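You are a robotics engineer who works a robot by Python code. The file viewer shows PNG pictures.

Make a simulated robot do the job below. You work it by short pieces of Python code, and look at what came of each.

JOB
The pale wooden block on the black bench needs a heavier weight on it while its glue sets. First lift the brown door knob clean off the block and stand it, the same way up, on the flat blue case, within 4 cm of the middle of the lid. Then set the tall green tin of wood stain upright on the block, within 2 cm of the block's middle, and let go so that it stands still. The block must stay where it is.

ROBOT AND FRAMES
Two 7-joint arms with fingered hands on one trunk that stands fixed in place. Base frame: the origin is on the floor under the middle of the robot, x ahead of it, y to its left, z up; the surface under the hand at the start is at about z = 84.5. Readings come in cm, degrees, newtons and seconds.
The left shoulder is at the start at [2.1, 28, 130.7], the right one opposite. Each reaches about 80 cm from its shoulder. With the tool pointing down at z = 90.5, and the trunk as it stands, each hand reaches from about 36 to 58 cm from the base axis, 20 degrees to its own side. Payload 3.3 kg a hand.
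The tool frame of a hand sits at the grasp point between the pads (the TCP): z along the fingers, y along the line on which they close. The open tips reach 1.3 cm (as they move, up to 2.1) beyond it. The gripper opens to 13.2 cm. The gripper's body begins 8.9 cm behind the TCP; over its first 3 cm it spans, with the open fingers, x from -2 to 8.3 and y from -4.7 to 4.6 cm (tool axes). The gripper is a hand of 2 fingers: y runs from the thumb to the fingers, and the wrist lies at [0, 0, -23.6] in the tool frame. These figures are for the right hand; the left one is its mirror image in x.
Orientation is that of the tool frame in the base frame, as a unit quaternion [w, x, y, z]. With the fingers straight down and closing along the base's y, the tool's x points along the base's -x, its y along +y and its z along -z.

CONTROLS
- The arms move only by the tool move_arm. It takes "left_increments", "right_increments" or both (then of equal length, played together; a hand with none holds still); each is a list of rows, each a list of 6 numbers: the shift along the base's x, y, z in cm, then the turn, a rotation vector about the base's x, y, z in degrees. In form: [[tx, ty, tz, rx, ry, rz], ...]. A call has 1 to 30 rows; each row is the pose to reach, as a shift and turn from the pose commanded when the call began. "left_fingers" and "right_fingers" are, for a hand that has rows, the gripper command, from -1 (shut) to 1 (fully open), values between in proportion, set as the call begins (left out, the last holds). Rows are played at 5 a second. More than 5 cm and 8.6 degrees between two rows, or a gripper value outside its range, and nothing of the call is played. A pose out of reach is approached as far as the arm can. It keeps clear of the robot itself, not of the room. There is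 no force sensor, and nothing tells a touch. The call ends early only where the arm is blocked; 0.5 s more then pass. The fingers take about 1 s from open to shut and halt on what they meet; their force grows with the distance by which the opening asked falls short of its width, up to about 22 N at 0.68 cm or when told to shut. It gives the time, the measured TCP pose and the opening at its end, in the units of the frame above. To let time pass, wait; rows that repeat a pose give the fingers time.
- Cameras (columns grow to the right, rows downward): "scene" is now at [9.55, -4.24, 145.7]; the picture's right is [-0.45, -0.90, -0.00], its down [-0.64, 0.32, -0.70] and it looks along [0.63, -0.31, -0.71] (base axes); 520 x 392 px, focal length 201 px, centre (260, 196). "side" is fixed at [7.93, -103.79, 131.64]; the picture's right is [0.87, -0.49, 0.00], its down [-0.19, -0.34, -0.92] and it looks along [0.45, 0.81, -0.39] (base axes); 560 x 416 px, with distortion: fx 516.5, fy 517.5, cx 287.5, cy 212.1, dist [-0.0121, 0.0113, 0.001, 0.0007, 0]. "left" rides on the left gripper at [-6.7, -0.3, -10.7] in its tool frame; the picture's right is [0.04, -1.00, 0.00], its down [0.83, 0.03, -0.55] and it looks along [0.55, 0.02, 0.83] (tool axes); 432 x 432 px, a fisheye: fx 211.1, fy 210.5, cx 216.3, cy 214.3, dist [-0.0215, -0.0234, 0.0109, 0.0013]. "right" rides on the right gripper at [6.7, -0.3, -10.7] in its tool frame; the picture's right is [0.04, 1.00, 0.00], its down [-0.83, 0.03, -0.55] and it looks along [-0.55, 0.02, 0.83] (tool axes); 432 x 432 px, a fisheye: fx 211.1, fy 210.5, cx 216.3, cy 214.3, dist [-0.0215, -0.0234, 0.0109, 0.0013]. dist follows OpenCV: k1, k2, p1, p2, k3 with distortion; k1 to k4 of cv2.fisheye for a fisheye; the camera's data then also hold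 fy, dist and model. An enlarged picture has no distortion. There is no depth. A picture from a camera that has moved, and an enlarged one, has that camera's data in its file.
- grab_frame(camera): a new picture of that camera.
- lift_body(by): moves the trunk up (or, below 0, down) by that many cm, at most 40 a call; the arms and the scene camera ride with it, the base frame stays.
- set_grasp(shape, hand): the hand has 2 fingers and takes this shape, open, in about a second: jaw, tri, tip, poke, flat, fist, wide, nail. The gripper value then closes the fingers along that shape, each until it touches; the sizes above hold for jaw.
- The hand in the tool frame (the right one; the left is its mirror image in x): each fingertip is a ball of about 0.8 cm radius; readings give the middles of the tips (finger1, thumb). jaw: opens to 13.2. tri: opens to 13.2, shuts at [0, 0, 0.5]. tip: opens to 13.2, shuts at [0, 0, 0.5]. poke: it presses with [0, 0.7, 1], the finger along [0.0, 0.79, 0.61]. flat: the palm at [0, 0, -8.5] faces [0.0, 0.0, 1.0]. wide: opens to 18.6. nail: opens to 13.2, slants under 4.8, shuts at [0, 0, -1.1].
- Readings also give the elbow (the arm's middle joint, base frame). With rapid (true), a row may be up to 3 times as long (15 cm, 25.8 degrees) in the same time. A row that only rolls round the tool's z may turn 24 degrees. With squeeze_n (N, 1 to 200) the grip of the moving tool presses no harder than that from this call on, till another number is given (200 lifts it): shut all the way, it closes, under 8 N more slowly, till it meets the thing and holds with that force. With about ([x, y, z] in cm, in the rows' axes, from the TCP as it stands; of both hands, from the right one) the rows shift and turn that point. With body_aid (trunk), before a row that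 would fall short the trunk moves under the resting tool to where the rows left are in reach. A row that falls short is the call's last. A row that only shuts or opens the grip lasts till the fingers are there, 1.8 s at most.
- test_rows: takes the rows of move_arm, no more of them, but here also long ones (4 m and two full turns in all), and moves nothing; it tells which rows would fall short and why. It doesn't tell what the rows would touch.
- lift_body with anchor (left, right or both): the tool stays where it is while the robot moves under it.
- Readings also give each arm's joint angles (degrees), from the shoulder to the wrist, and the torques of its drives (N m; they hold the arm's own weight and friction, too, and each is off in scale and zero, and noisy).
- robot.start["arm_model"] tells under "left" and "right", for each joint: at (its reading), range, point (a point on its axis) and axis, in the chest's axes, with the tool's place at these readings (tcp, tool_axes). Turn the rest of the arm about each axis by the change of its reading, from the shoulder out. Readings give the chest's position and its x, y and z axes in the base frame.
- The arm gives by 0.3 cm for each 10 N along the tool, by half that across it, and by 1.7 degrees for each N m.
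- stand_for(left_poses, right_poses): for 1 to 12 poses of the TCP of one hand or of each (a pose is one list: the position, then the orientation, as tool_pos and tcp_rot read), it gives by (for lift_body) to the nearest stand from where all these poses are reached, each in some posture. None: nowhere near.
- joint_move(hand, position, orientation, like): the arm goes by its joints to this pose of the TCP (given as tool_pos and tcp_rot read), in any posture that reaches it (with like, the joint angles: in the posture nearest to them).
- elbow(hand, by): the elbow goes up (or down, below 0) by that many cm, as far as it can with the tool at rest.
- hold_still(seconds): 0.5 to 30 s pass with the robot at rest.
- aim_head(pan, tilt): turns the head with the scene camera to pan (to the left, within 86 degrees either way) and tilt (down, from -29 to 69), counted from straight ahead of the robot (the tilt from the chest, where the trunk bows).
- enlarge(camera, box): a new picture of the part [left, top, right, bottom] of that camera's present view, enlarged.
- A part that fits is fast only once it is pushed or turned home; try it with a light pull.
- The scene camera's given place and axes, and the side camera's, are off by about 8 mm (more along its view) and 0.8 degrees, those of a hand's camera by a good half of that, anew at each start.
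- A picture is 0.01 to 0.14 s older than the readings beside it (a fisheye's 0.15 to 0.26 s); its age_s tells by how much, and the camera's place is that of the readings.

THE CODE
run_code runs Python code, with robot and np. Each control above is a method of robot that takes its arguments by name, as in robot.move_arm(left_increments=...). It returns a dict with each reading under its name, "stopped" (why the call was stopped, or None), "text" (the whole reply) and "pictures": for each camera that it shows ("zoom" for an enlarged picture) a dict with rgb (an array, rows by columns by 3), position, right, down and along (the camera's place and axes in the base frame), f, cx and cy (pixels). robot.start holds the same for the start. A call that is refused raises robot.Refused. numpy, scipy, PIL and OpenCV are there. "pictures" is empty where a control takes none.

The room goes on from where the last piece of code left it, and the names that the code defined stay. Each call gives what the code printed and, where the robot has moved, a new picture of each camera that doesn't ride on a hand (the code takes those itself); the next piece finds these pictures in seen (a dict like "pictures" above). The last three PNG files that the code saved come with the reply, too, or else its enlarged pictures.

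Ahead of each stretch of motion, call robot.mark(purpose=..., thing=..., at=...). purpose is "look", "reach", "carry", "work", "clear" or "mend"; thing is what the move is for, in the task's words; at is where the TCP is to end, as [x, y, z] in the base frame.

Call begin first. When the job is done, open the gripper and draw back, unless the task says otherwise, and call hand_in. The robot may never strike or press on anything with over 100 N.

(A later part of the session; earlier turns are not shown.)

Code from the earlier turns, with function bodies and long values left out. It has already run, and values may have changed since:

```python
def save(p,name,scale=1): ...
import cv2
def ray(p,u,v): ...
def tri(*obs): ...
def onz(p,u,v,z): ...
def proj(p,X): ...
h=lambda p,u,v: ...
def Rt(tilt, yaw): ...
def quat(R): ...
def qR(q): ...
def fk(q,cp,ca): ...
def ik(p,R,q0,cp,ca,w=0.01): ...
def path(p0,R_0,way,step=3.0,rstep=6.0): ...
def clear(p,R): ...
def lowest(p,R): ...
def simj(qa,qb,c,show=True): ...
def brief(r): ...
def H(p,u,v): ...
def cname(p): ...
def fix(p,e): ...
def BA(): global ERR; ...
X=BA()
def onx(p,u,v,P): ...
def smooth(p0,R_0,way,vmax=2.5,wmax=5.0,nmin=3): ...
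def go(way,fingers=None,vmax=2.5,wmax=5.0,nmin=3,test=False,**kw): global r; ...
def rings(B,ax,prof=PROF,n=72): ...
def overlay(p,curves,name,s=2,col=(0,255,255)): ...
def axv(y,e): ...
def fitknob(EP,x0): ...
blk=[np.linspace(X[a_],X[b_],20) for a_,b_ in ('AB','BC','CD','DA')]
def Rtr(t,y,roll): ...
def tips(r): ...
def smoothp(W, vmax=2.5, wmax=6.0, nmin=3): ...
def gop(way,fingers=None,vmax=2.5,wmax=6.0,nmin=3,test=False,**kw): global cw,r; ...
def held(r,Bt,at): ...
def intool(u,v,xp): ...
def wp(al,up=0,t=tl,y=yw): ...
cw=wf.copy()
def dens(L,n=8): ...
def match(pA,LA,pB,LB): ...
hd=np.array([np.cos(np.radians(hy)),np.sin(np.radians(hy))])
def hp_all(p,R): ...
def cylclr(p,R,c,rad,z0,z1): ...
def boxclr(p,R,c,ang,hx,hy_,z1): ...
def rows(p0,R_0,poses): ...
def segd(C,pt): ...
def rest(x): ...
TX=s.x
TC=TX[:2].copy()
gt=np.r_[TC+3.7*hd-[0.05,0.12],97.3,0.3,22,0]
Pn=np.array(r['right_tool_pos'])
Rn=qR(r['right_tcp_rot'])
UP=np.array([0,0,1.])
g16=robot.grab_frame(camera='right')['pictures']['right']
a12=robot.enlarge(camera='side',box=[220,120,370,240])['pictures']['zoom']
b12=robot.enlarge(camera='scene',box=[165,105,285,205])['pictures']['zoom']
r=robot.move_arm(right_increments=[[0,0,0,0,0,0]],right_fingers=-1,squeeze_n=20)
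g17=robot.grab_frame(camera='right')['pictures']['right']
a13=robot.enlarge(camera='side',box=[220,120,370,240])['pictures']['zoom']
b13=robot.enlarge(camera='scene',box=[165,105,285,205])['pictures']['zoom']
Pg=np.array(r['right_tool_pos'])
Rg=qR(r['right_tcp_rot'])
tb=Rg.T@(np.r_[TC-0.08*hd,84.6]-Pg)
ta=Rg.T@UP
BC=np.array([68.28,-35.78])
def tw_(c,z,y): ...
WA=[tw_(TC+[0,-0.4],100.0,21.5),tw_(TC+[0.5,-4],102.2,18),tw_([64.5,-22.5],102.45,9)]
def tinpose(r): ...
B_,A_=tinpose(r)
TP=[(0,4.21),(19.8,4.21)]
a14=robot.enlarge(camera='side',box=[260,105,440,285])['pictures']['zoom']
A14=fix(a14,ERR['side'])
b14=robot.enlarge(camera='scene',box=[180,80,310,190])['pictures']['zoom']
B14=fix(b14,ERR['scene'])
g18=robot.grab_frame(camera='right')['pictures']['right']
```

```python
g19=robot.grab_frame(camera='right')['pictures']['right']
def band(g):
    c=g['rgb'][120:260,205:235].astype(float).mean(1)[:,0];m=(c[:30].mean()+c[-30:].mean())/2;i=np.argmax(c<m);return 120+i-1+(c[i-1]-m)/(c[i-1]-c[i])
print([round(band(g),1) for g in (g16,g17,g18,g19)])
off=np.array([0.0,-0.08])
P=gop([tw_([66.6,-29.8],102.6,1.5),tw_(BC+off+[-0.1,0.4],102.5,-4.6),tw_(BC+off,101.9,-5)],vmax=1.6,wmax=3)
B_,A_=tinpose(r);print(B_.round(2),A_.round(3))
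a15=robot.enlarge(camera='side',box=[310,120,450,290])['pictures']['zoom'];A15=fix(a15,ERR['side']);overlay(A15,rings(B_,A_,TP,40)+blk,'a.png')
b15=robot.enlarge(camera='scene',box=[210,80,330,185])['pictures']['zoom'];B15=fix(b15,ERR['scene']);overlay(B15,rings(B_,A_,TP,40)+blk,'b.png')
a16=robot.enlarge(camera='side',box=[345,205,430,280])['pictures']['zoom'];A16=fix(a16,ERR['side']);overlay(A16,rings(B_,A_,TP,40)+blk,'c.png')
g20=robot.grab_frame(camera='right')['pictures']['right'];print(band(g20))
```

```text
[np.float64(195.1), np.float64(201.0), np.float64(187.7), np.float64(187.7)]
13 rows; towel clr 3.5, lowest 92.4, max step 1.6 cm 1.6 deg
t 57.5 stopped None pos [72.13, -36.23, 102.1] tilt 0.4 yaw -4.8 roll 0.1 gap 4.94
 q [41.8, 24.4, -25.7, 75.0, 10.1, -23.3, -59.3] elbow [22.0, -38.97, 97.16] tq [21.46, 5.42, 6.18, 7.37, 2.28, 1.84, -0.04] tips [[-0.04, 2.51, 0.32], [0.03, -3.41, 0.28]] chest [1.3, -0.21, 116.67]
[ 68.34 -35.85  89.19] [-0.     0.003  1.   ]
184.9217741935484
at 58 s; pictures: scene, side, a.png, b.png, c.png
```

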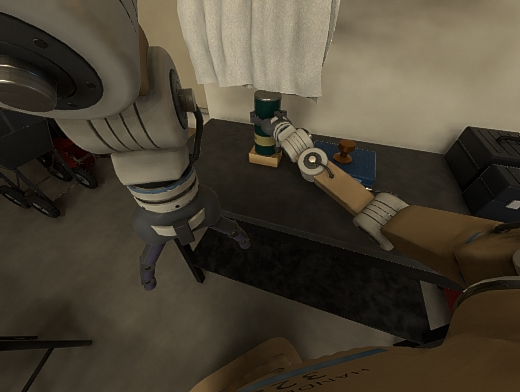

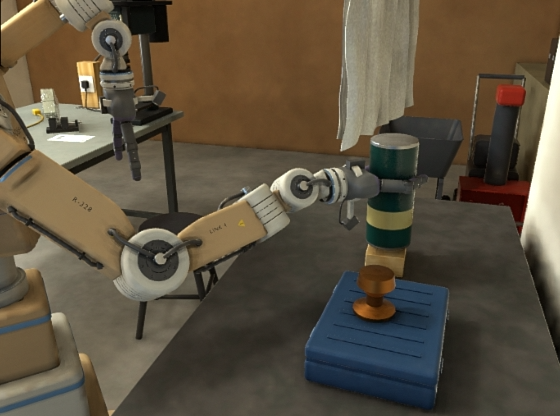

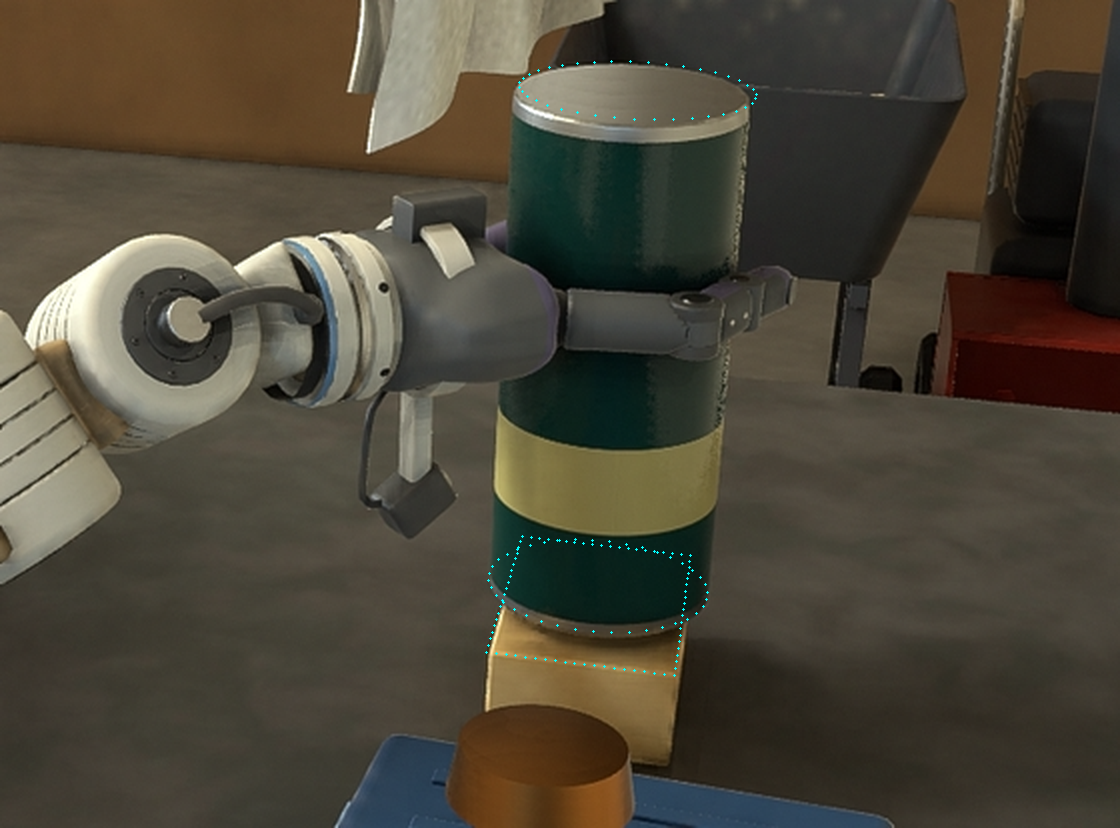

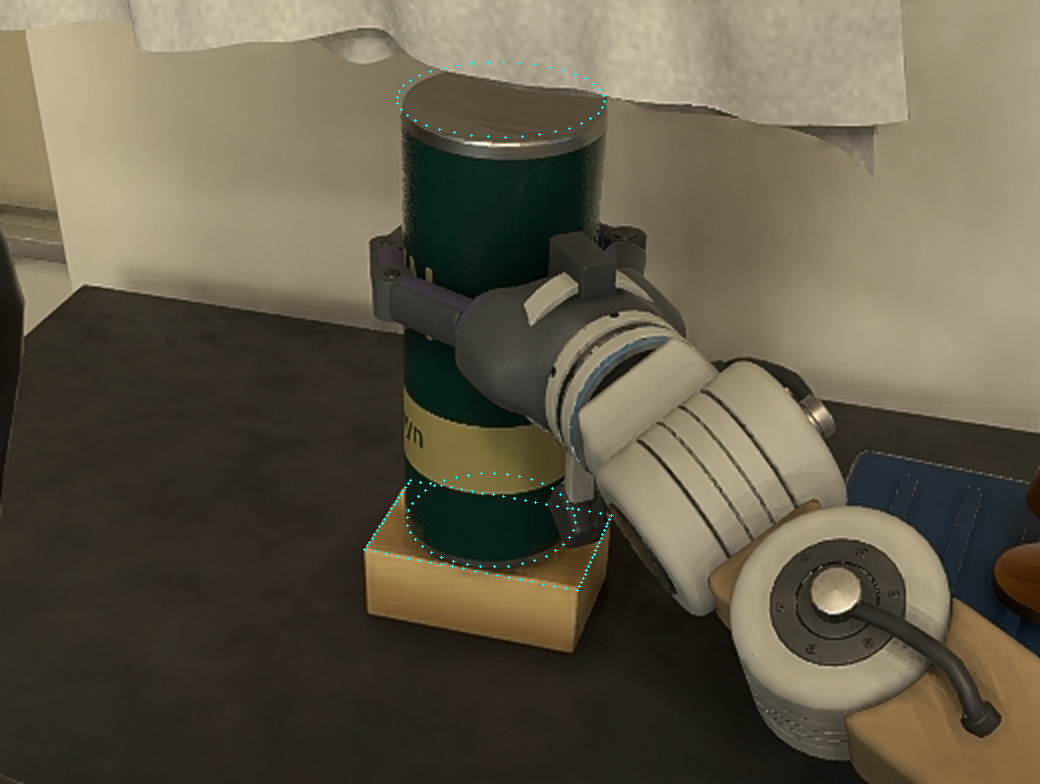

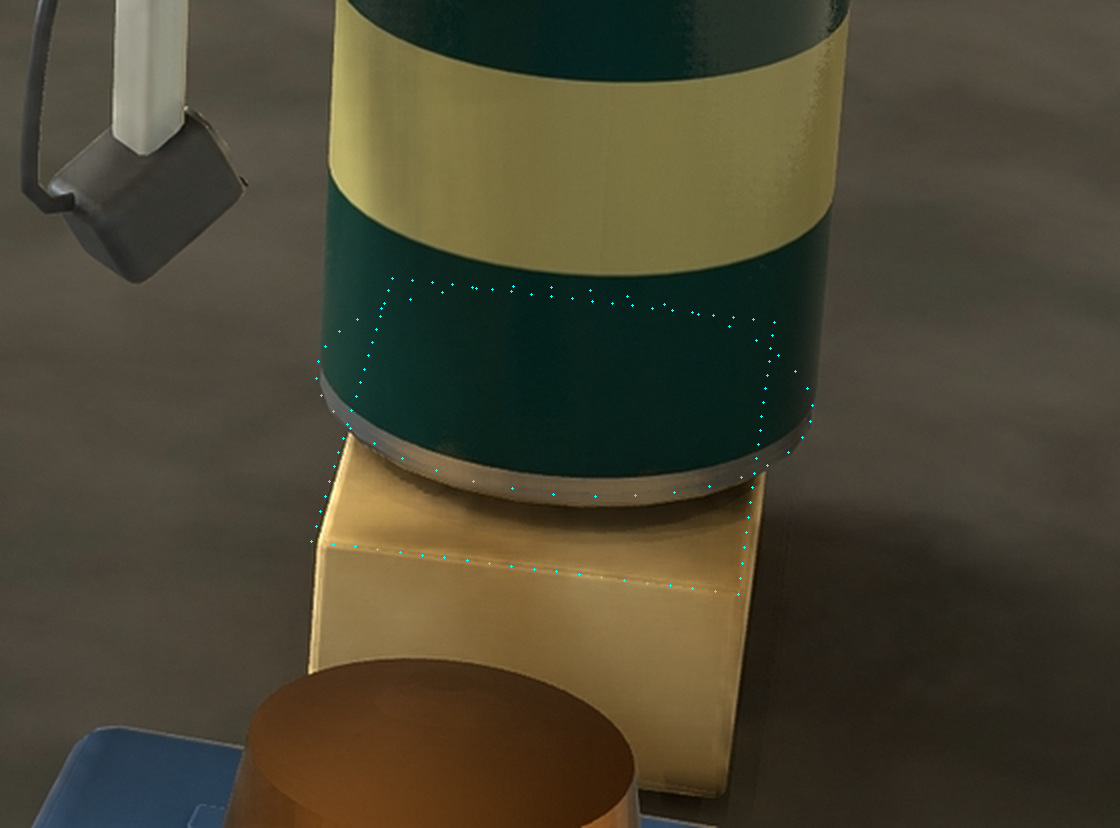

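```python
P=gop([tw_(BC+off,101.12,-5)],vmax=0.35,nmin=4)
B_,A_=tinpose(r);print(B_.round(2),A_.round(3))
a16=robot.enlarge(camera='side',box=[345,205,430,280])['pictures']['zoom'];A16=fix(a16,ERR['side']);overlay(A16,rings(np.r_[B_[:2],88.41],UP,TP,40)+blk,'c.png')
a15=robot.enlarge(camera='side',box=[310,120,450,290])['pictures']['zoom'];A15=fix(a15,ERR['side']);overlay(A15,rings(np.r_[B_[:2],88.41],UP,TP,40)+blk,'a.png')
g21=robot.grab_frame(camera='right')['pictures']['right'];print(band(g21))
```

```text
4 rows; towel clr 4.1, lowest 91.6, max step 0.3 cm 0.0 deg
t 58.7 stopped None pos [72.1, -36.31, 101.64] tilt 0.4 yaw -4.7 roll -0.0 gap 4.94
 q [41.7, 24.1, -25.8, 74.2, 10.3, -22.7, -59.3] elbow [22.21, -38.67, 97.49] tq [14.34, 4.53, 3.24, 4.68, 0.87, 0.55, 0.04] tips [[0.01, 2.61, 0.27], [0.03, -3.41, 0.28]] chest [1.17, -0.2, 116.8]
[ 68.31 -35.96  88.73] [-0.     0.005  1.   ]
189.19554531490016
at 59 s; pictures: scene, side, c.png, a.png
```

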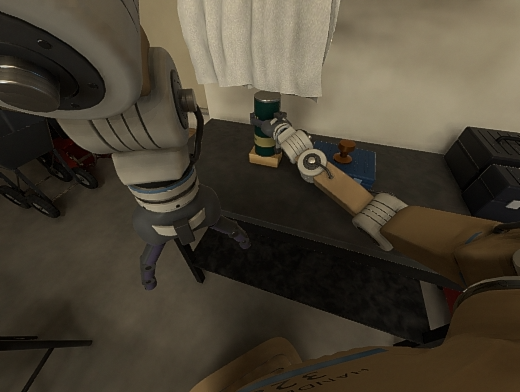

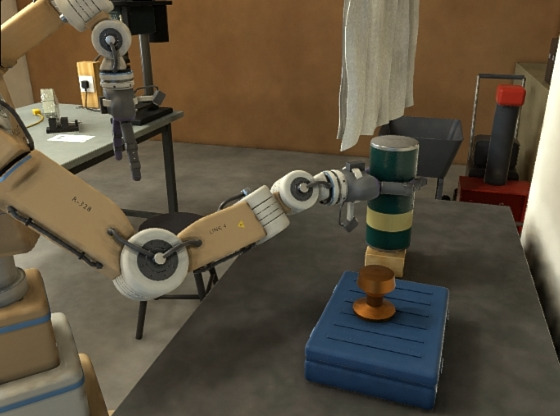

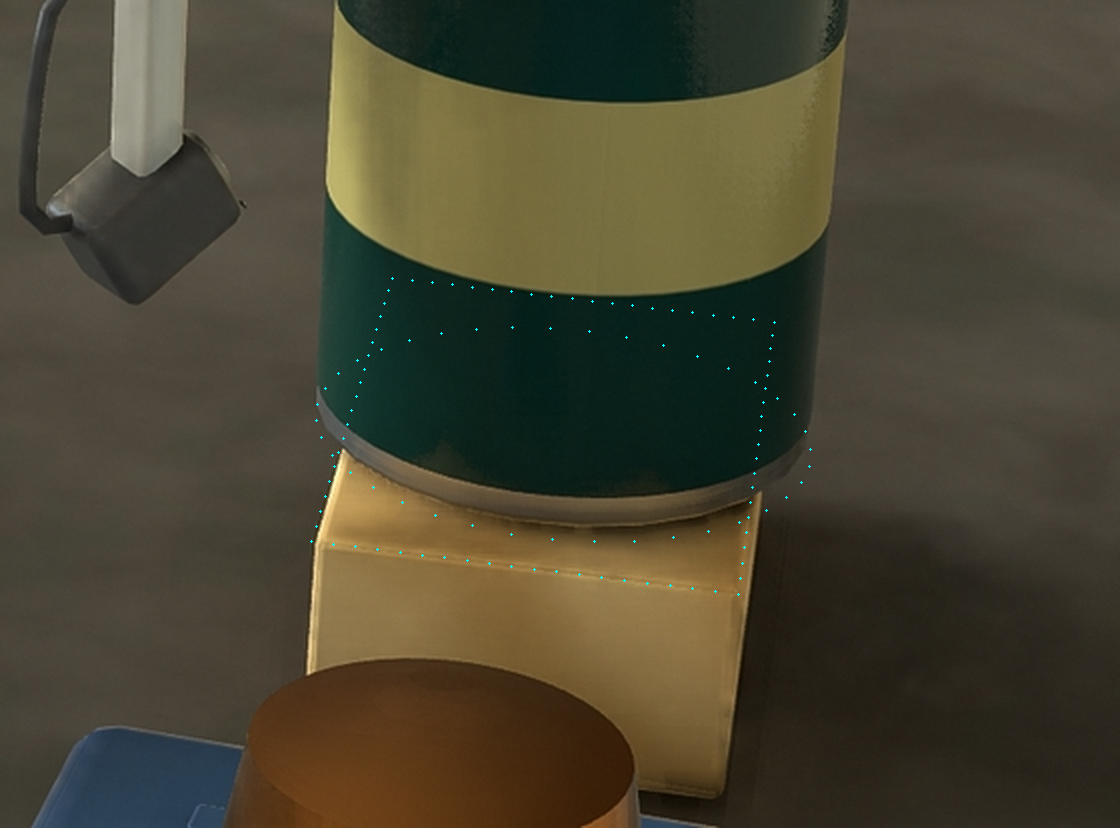

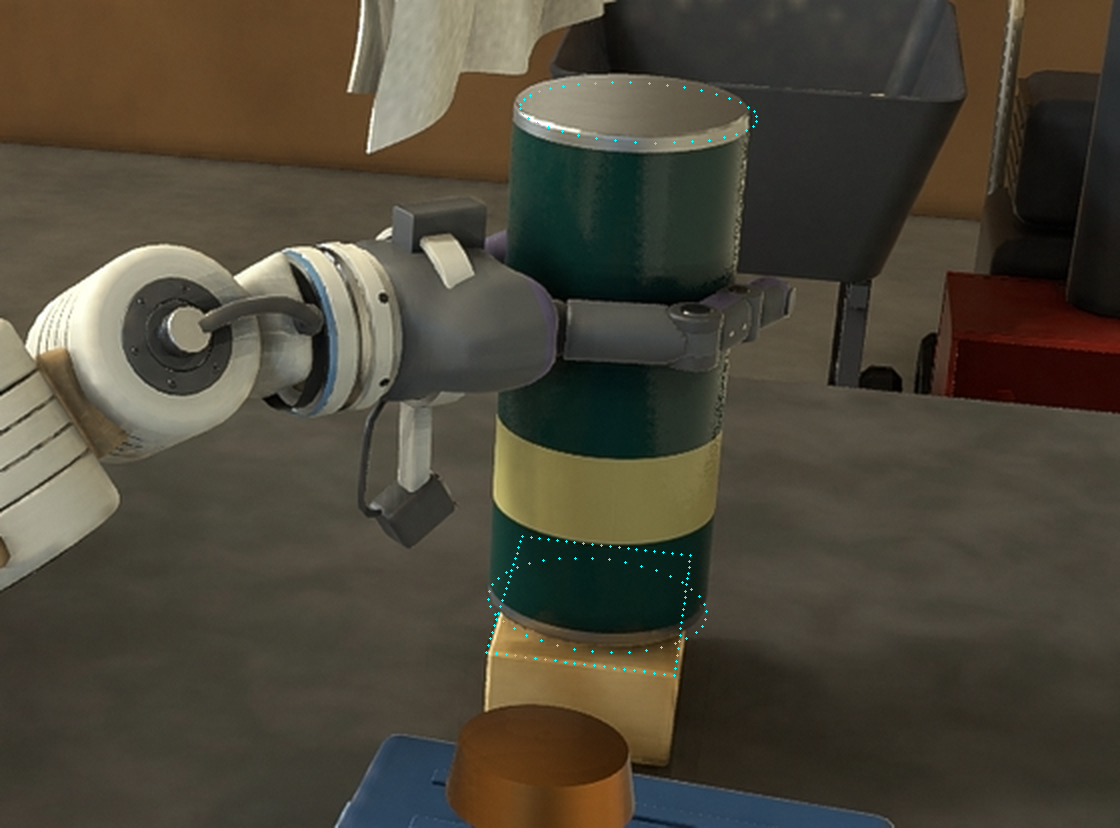

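```python
hb=np.array([np.cos(np.radians(-5)),np.sin(np.radians(-5))])
end=np.r_[cw[:2]-20*hb+[0,2.0],101.0,0.3,-5,0]
robot.mark(purpose='clear',thing='green tin of wood stain',at=[float(v) for v in end[:3]])
r=robot.move_arm(right_increments=[[0,0,0,0,0,0]],right_fingers=1);brief(r)
a17=robot.enlarge(camera='side',box=[310,120,450,290])['pictures']['zoom'];A17=fix(a17,ERR['side']);overlay(A17,rings(np.r_[BC,88.6],UP,TP,40)+blk,'a.png')
g22=robot.grab_frame(camera='right')['pictures']['right'];save(g22,'g.png',2)
P=gop([np.r_[cw[:2]-11*hb,101.1,0.3,-5,0],end],vmax=2.2,test=True)
```

```text
t 60.0 stopped None pos [72.04, -36.2, 101.15] tilt 0.2 yaw -4.6 roll -0.1 gap 13.12
 q [41.4, 23.9, -26.1, 73.5, 11.0, -21.6, -59.5] elbow [22.09, -38.45, 97.41] tq [14.79, 3.68, 3.79, 4.56, 0.94, 0.55, -0.06] tips [[0.05, 7.42, 0.44], [0.0, -7.51, 0.52]] chest [1.11, -0.2, 116.62]
13 rows; towel clr 4.7, lowest 91.5, max step 2.0 cm 0.0 deg
every row is in reach
right fingertips at the last pose, as now bent (base frame): [[53.2, -25.1, 101.0], [51.9, -40.0, 101.0]]
at 60 s; pictures: scene, side, a.png, g.png
```

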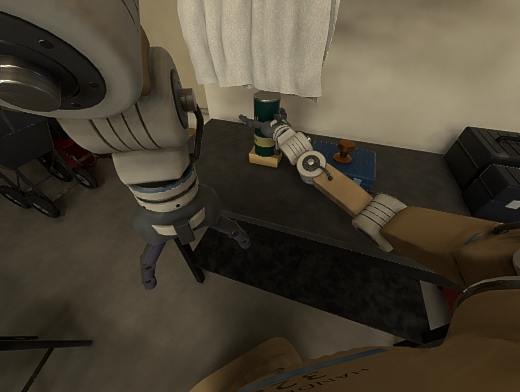

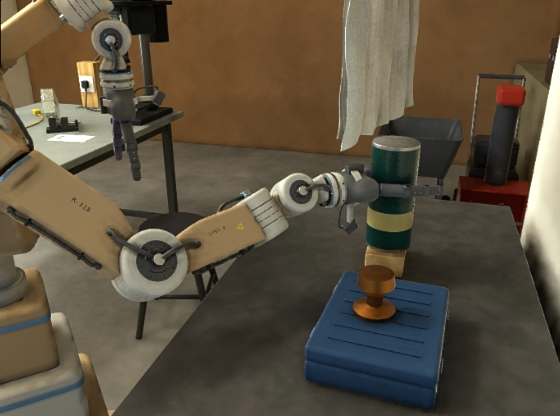

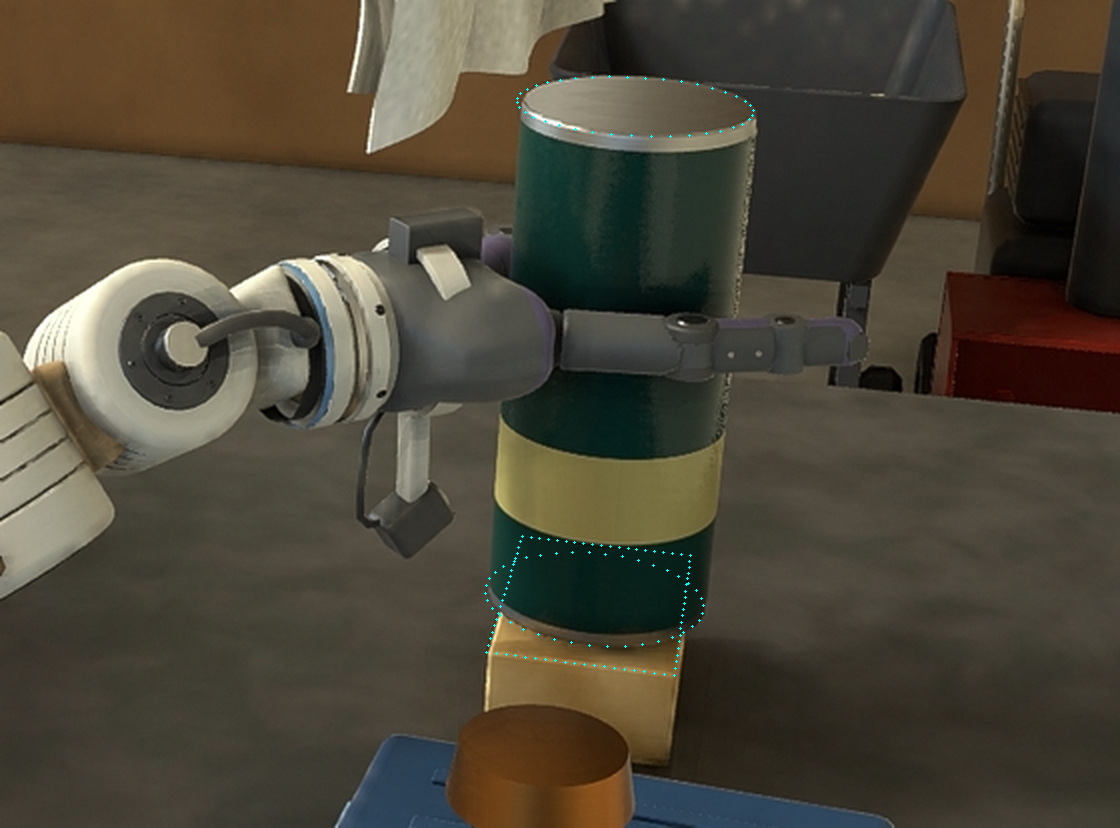

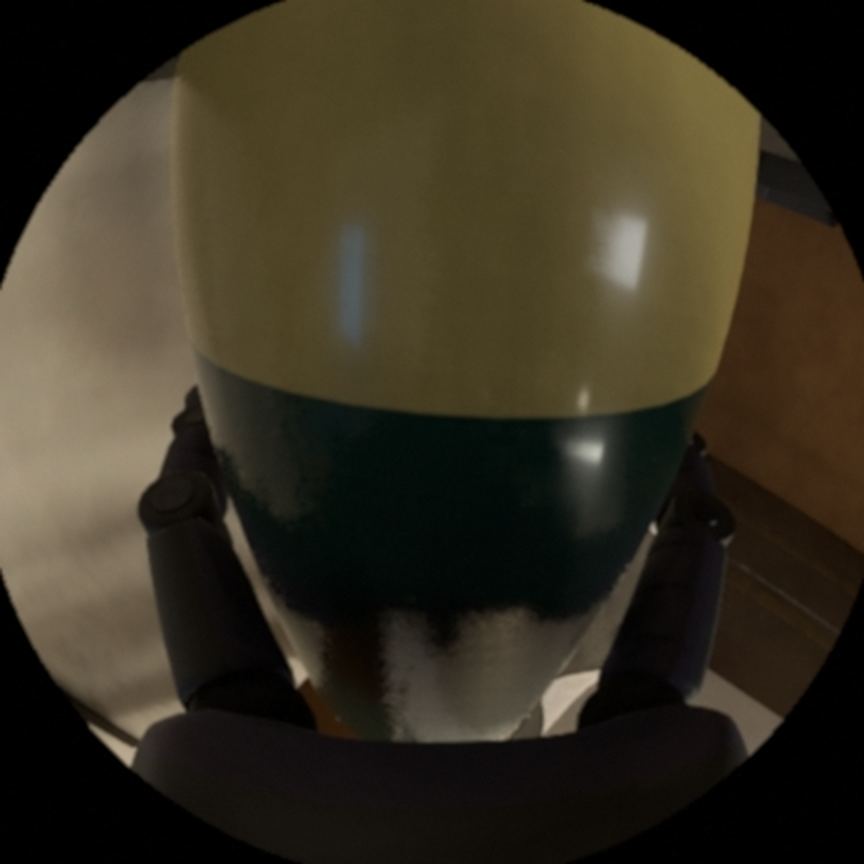

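```python
P=gop([np.r_[cw[:2]-11*hb,101.1,0.3,-5,0],end],vmax=2.2)
a18=robot.enlarge(camera='side',box=[290,120,470,400])['pictures']['zoom'];A18=fix(a18,ERR['side'])
b18=robot.enlarge(camera='scene',box=[235,85,385,200])['pictures']['zoom'];B18=fix(b18,ERR['scene'])
g23=robot.grab_frame(camera='right')['pictures']['right'];G23=fix(g23,ERR['right'])
ref=rings(np.r_[BC,88.5],UP,TP,30)+blk+[np.linspace(X['c1'],X['c2'],12),np.linspace(X['c3'],X['c4'],12)]
overlay(A18,ref,'a.png');overlay(B18,ref,'b.png');overlay(G23,ref,'g.png')
```

```text
13 rows; towel clr 4.7, lowest 91.5, max step 2.0 cm 0.0 deg
t 62.9 stopped None pos [51.96, -32.38, 100.95] tilt 0.4 yaw -5.2 roll -0.0 gap 13.13
 q [6.2, 30.6, -25.6, 127.4, 36.4, -38.6, -81.1] elbow [7.16, -41.71, 91.33] tq [6.93, 4.21, 3.02, 3.96, 0.35, 0.73, -0.08] tips [[0.05, 7.42, 0.44], [-0.01, -7.53, 0.39]] chest [1.09, -0.09, 116.6]
at 63 s; pictures: scene, side, a.png, b.png, g.png
```

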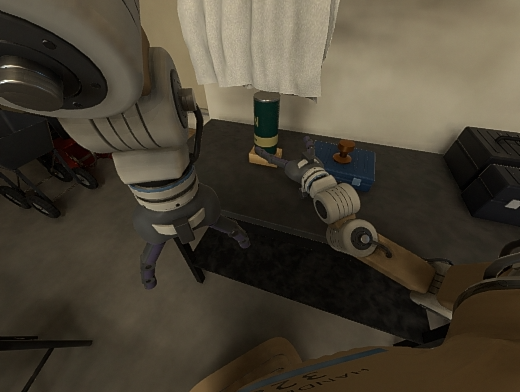

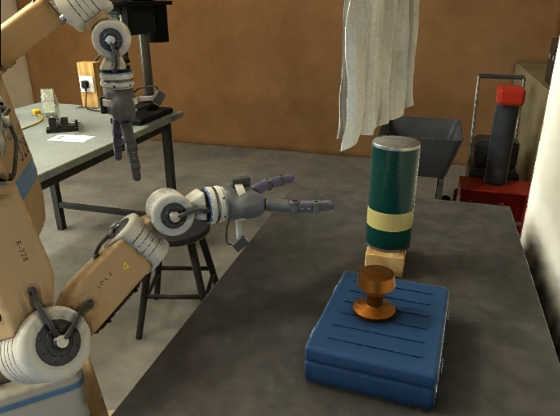

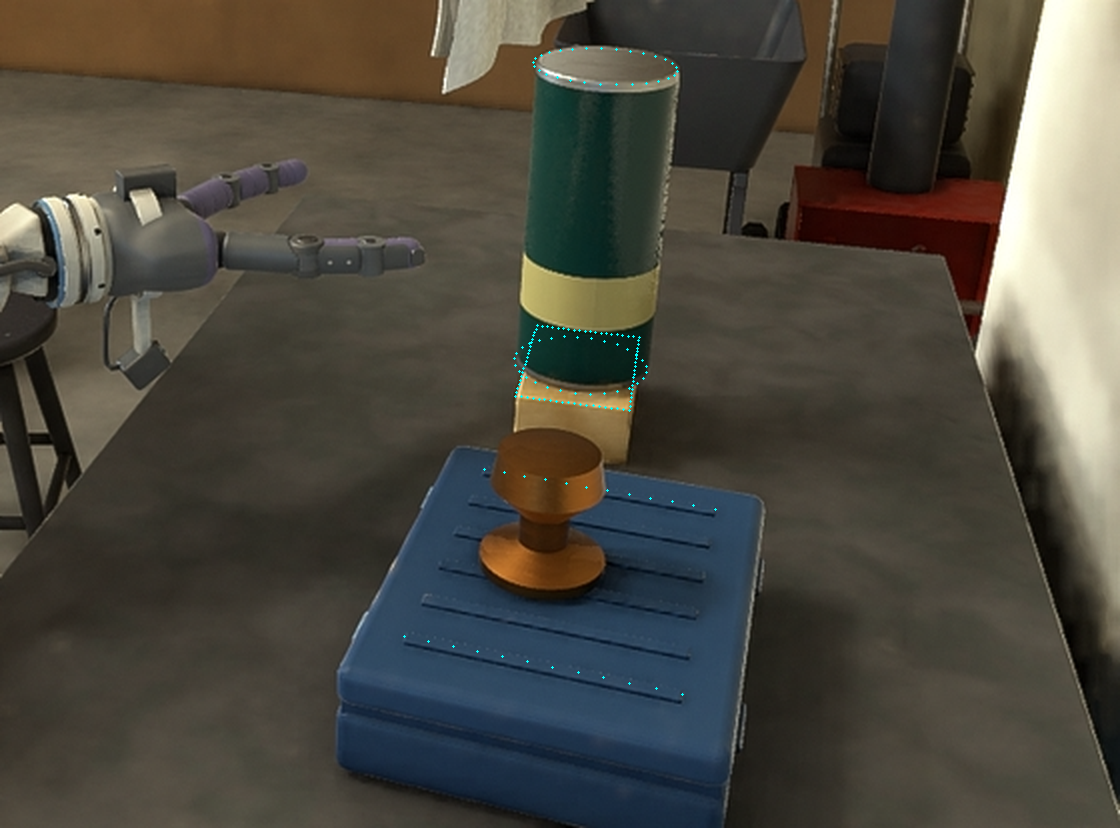

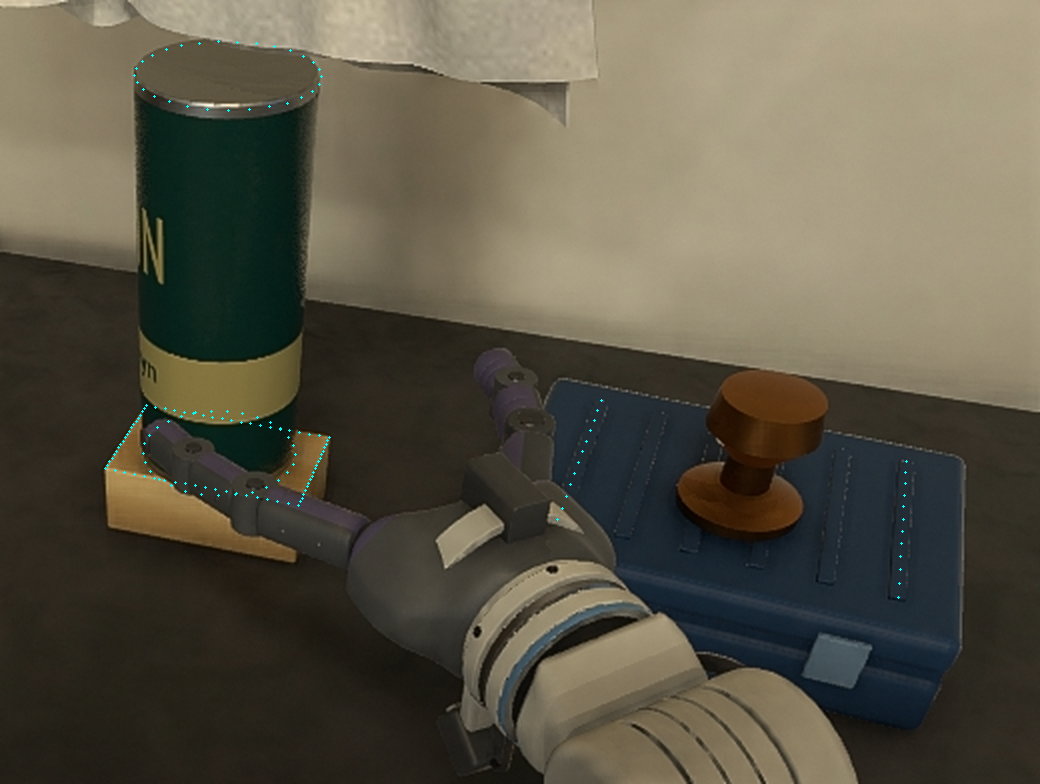

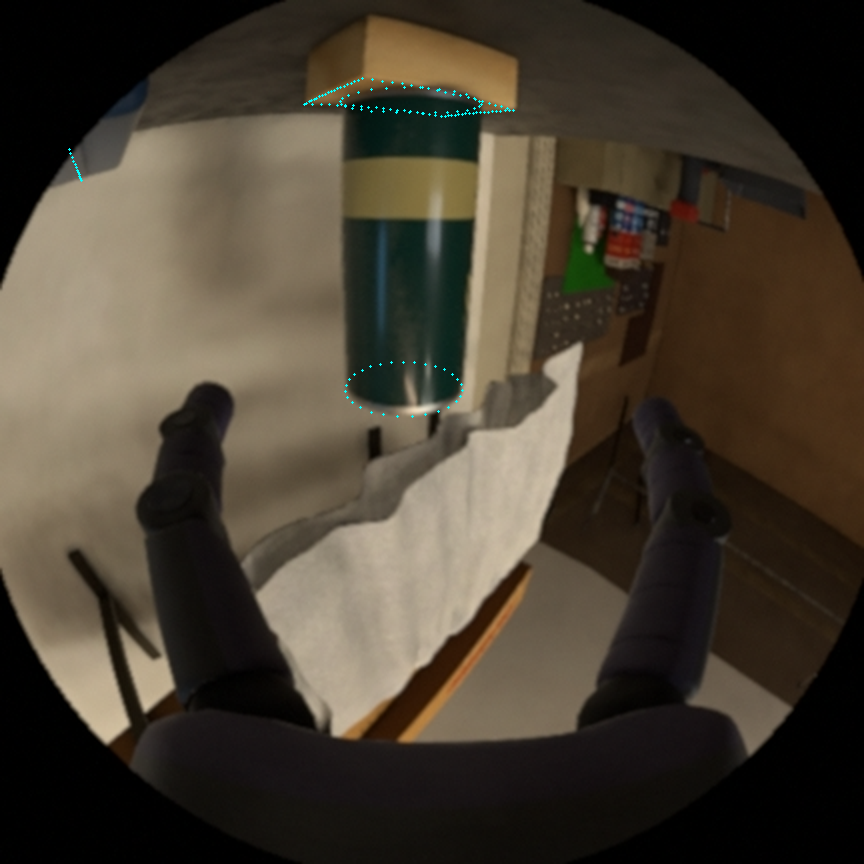

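```python
k,e=tri(H(A18,549,452),H(B18,774,397));cc=np.mean([X[n] for n in ('c1','c2','c3','c4')],0)
print('knob top',k,e,'off lid middle',np.linalg.norm(k[:2]-cc[:2]).round(2))
t,e=tri(H(A18,608,65),H(B18,228,74),H(G23,406,388))
print('tin top',t,e,'off block middle',np.linalg.norm(t[:2]-BC).round(2))
a19=robot.enlarge(camera='side',box=[290,120,470,400])['pictures']['zoom']
d=np.abs(cv2.GaussianBlur(a19['rgb'].astype(float),(7,7),0)-cv2.GaussianBlur(a18['rgb'].astype(float),(7,7),0)).max(2);print('change at tin',d[15:200,250:345].max().round(1))
```

```text
knob top [ 49.59 -55.26  96.67] [0.0, 0.0] off lid middle 1.48
tin top [ 68.37 -35.75 108.38] [0.13, 0.1, 0.16] off block middle 0.09
change at tin 1.5
at 63 s; pictures: 140_zoom.png
```

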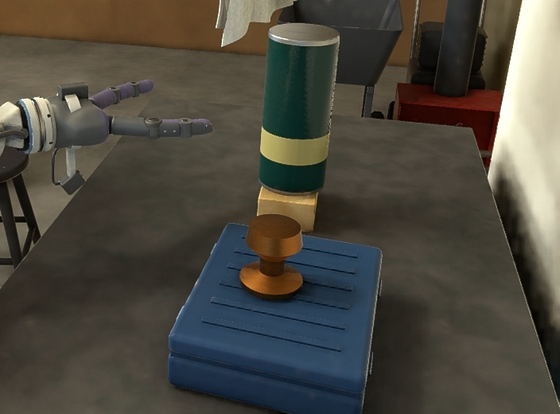

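Request:
hand_in()

```text
Handed in.
```

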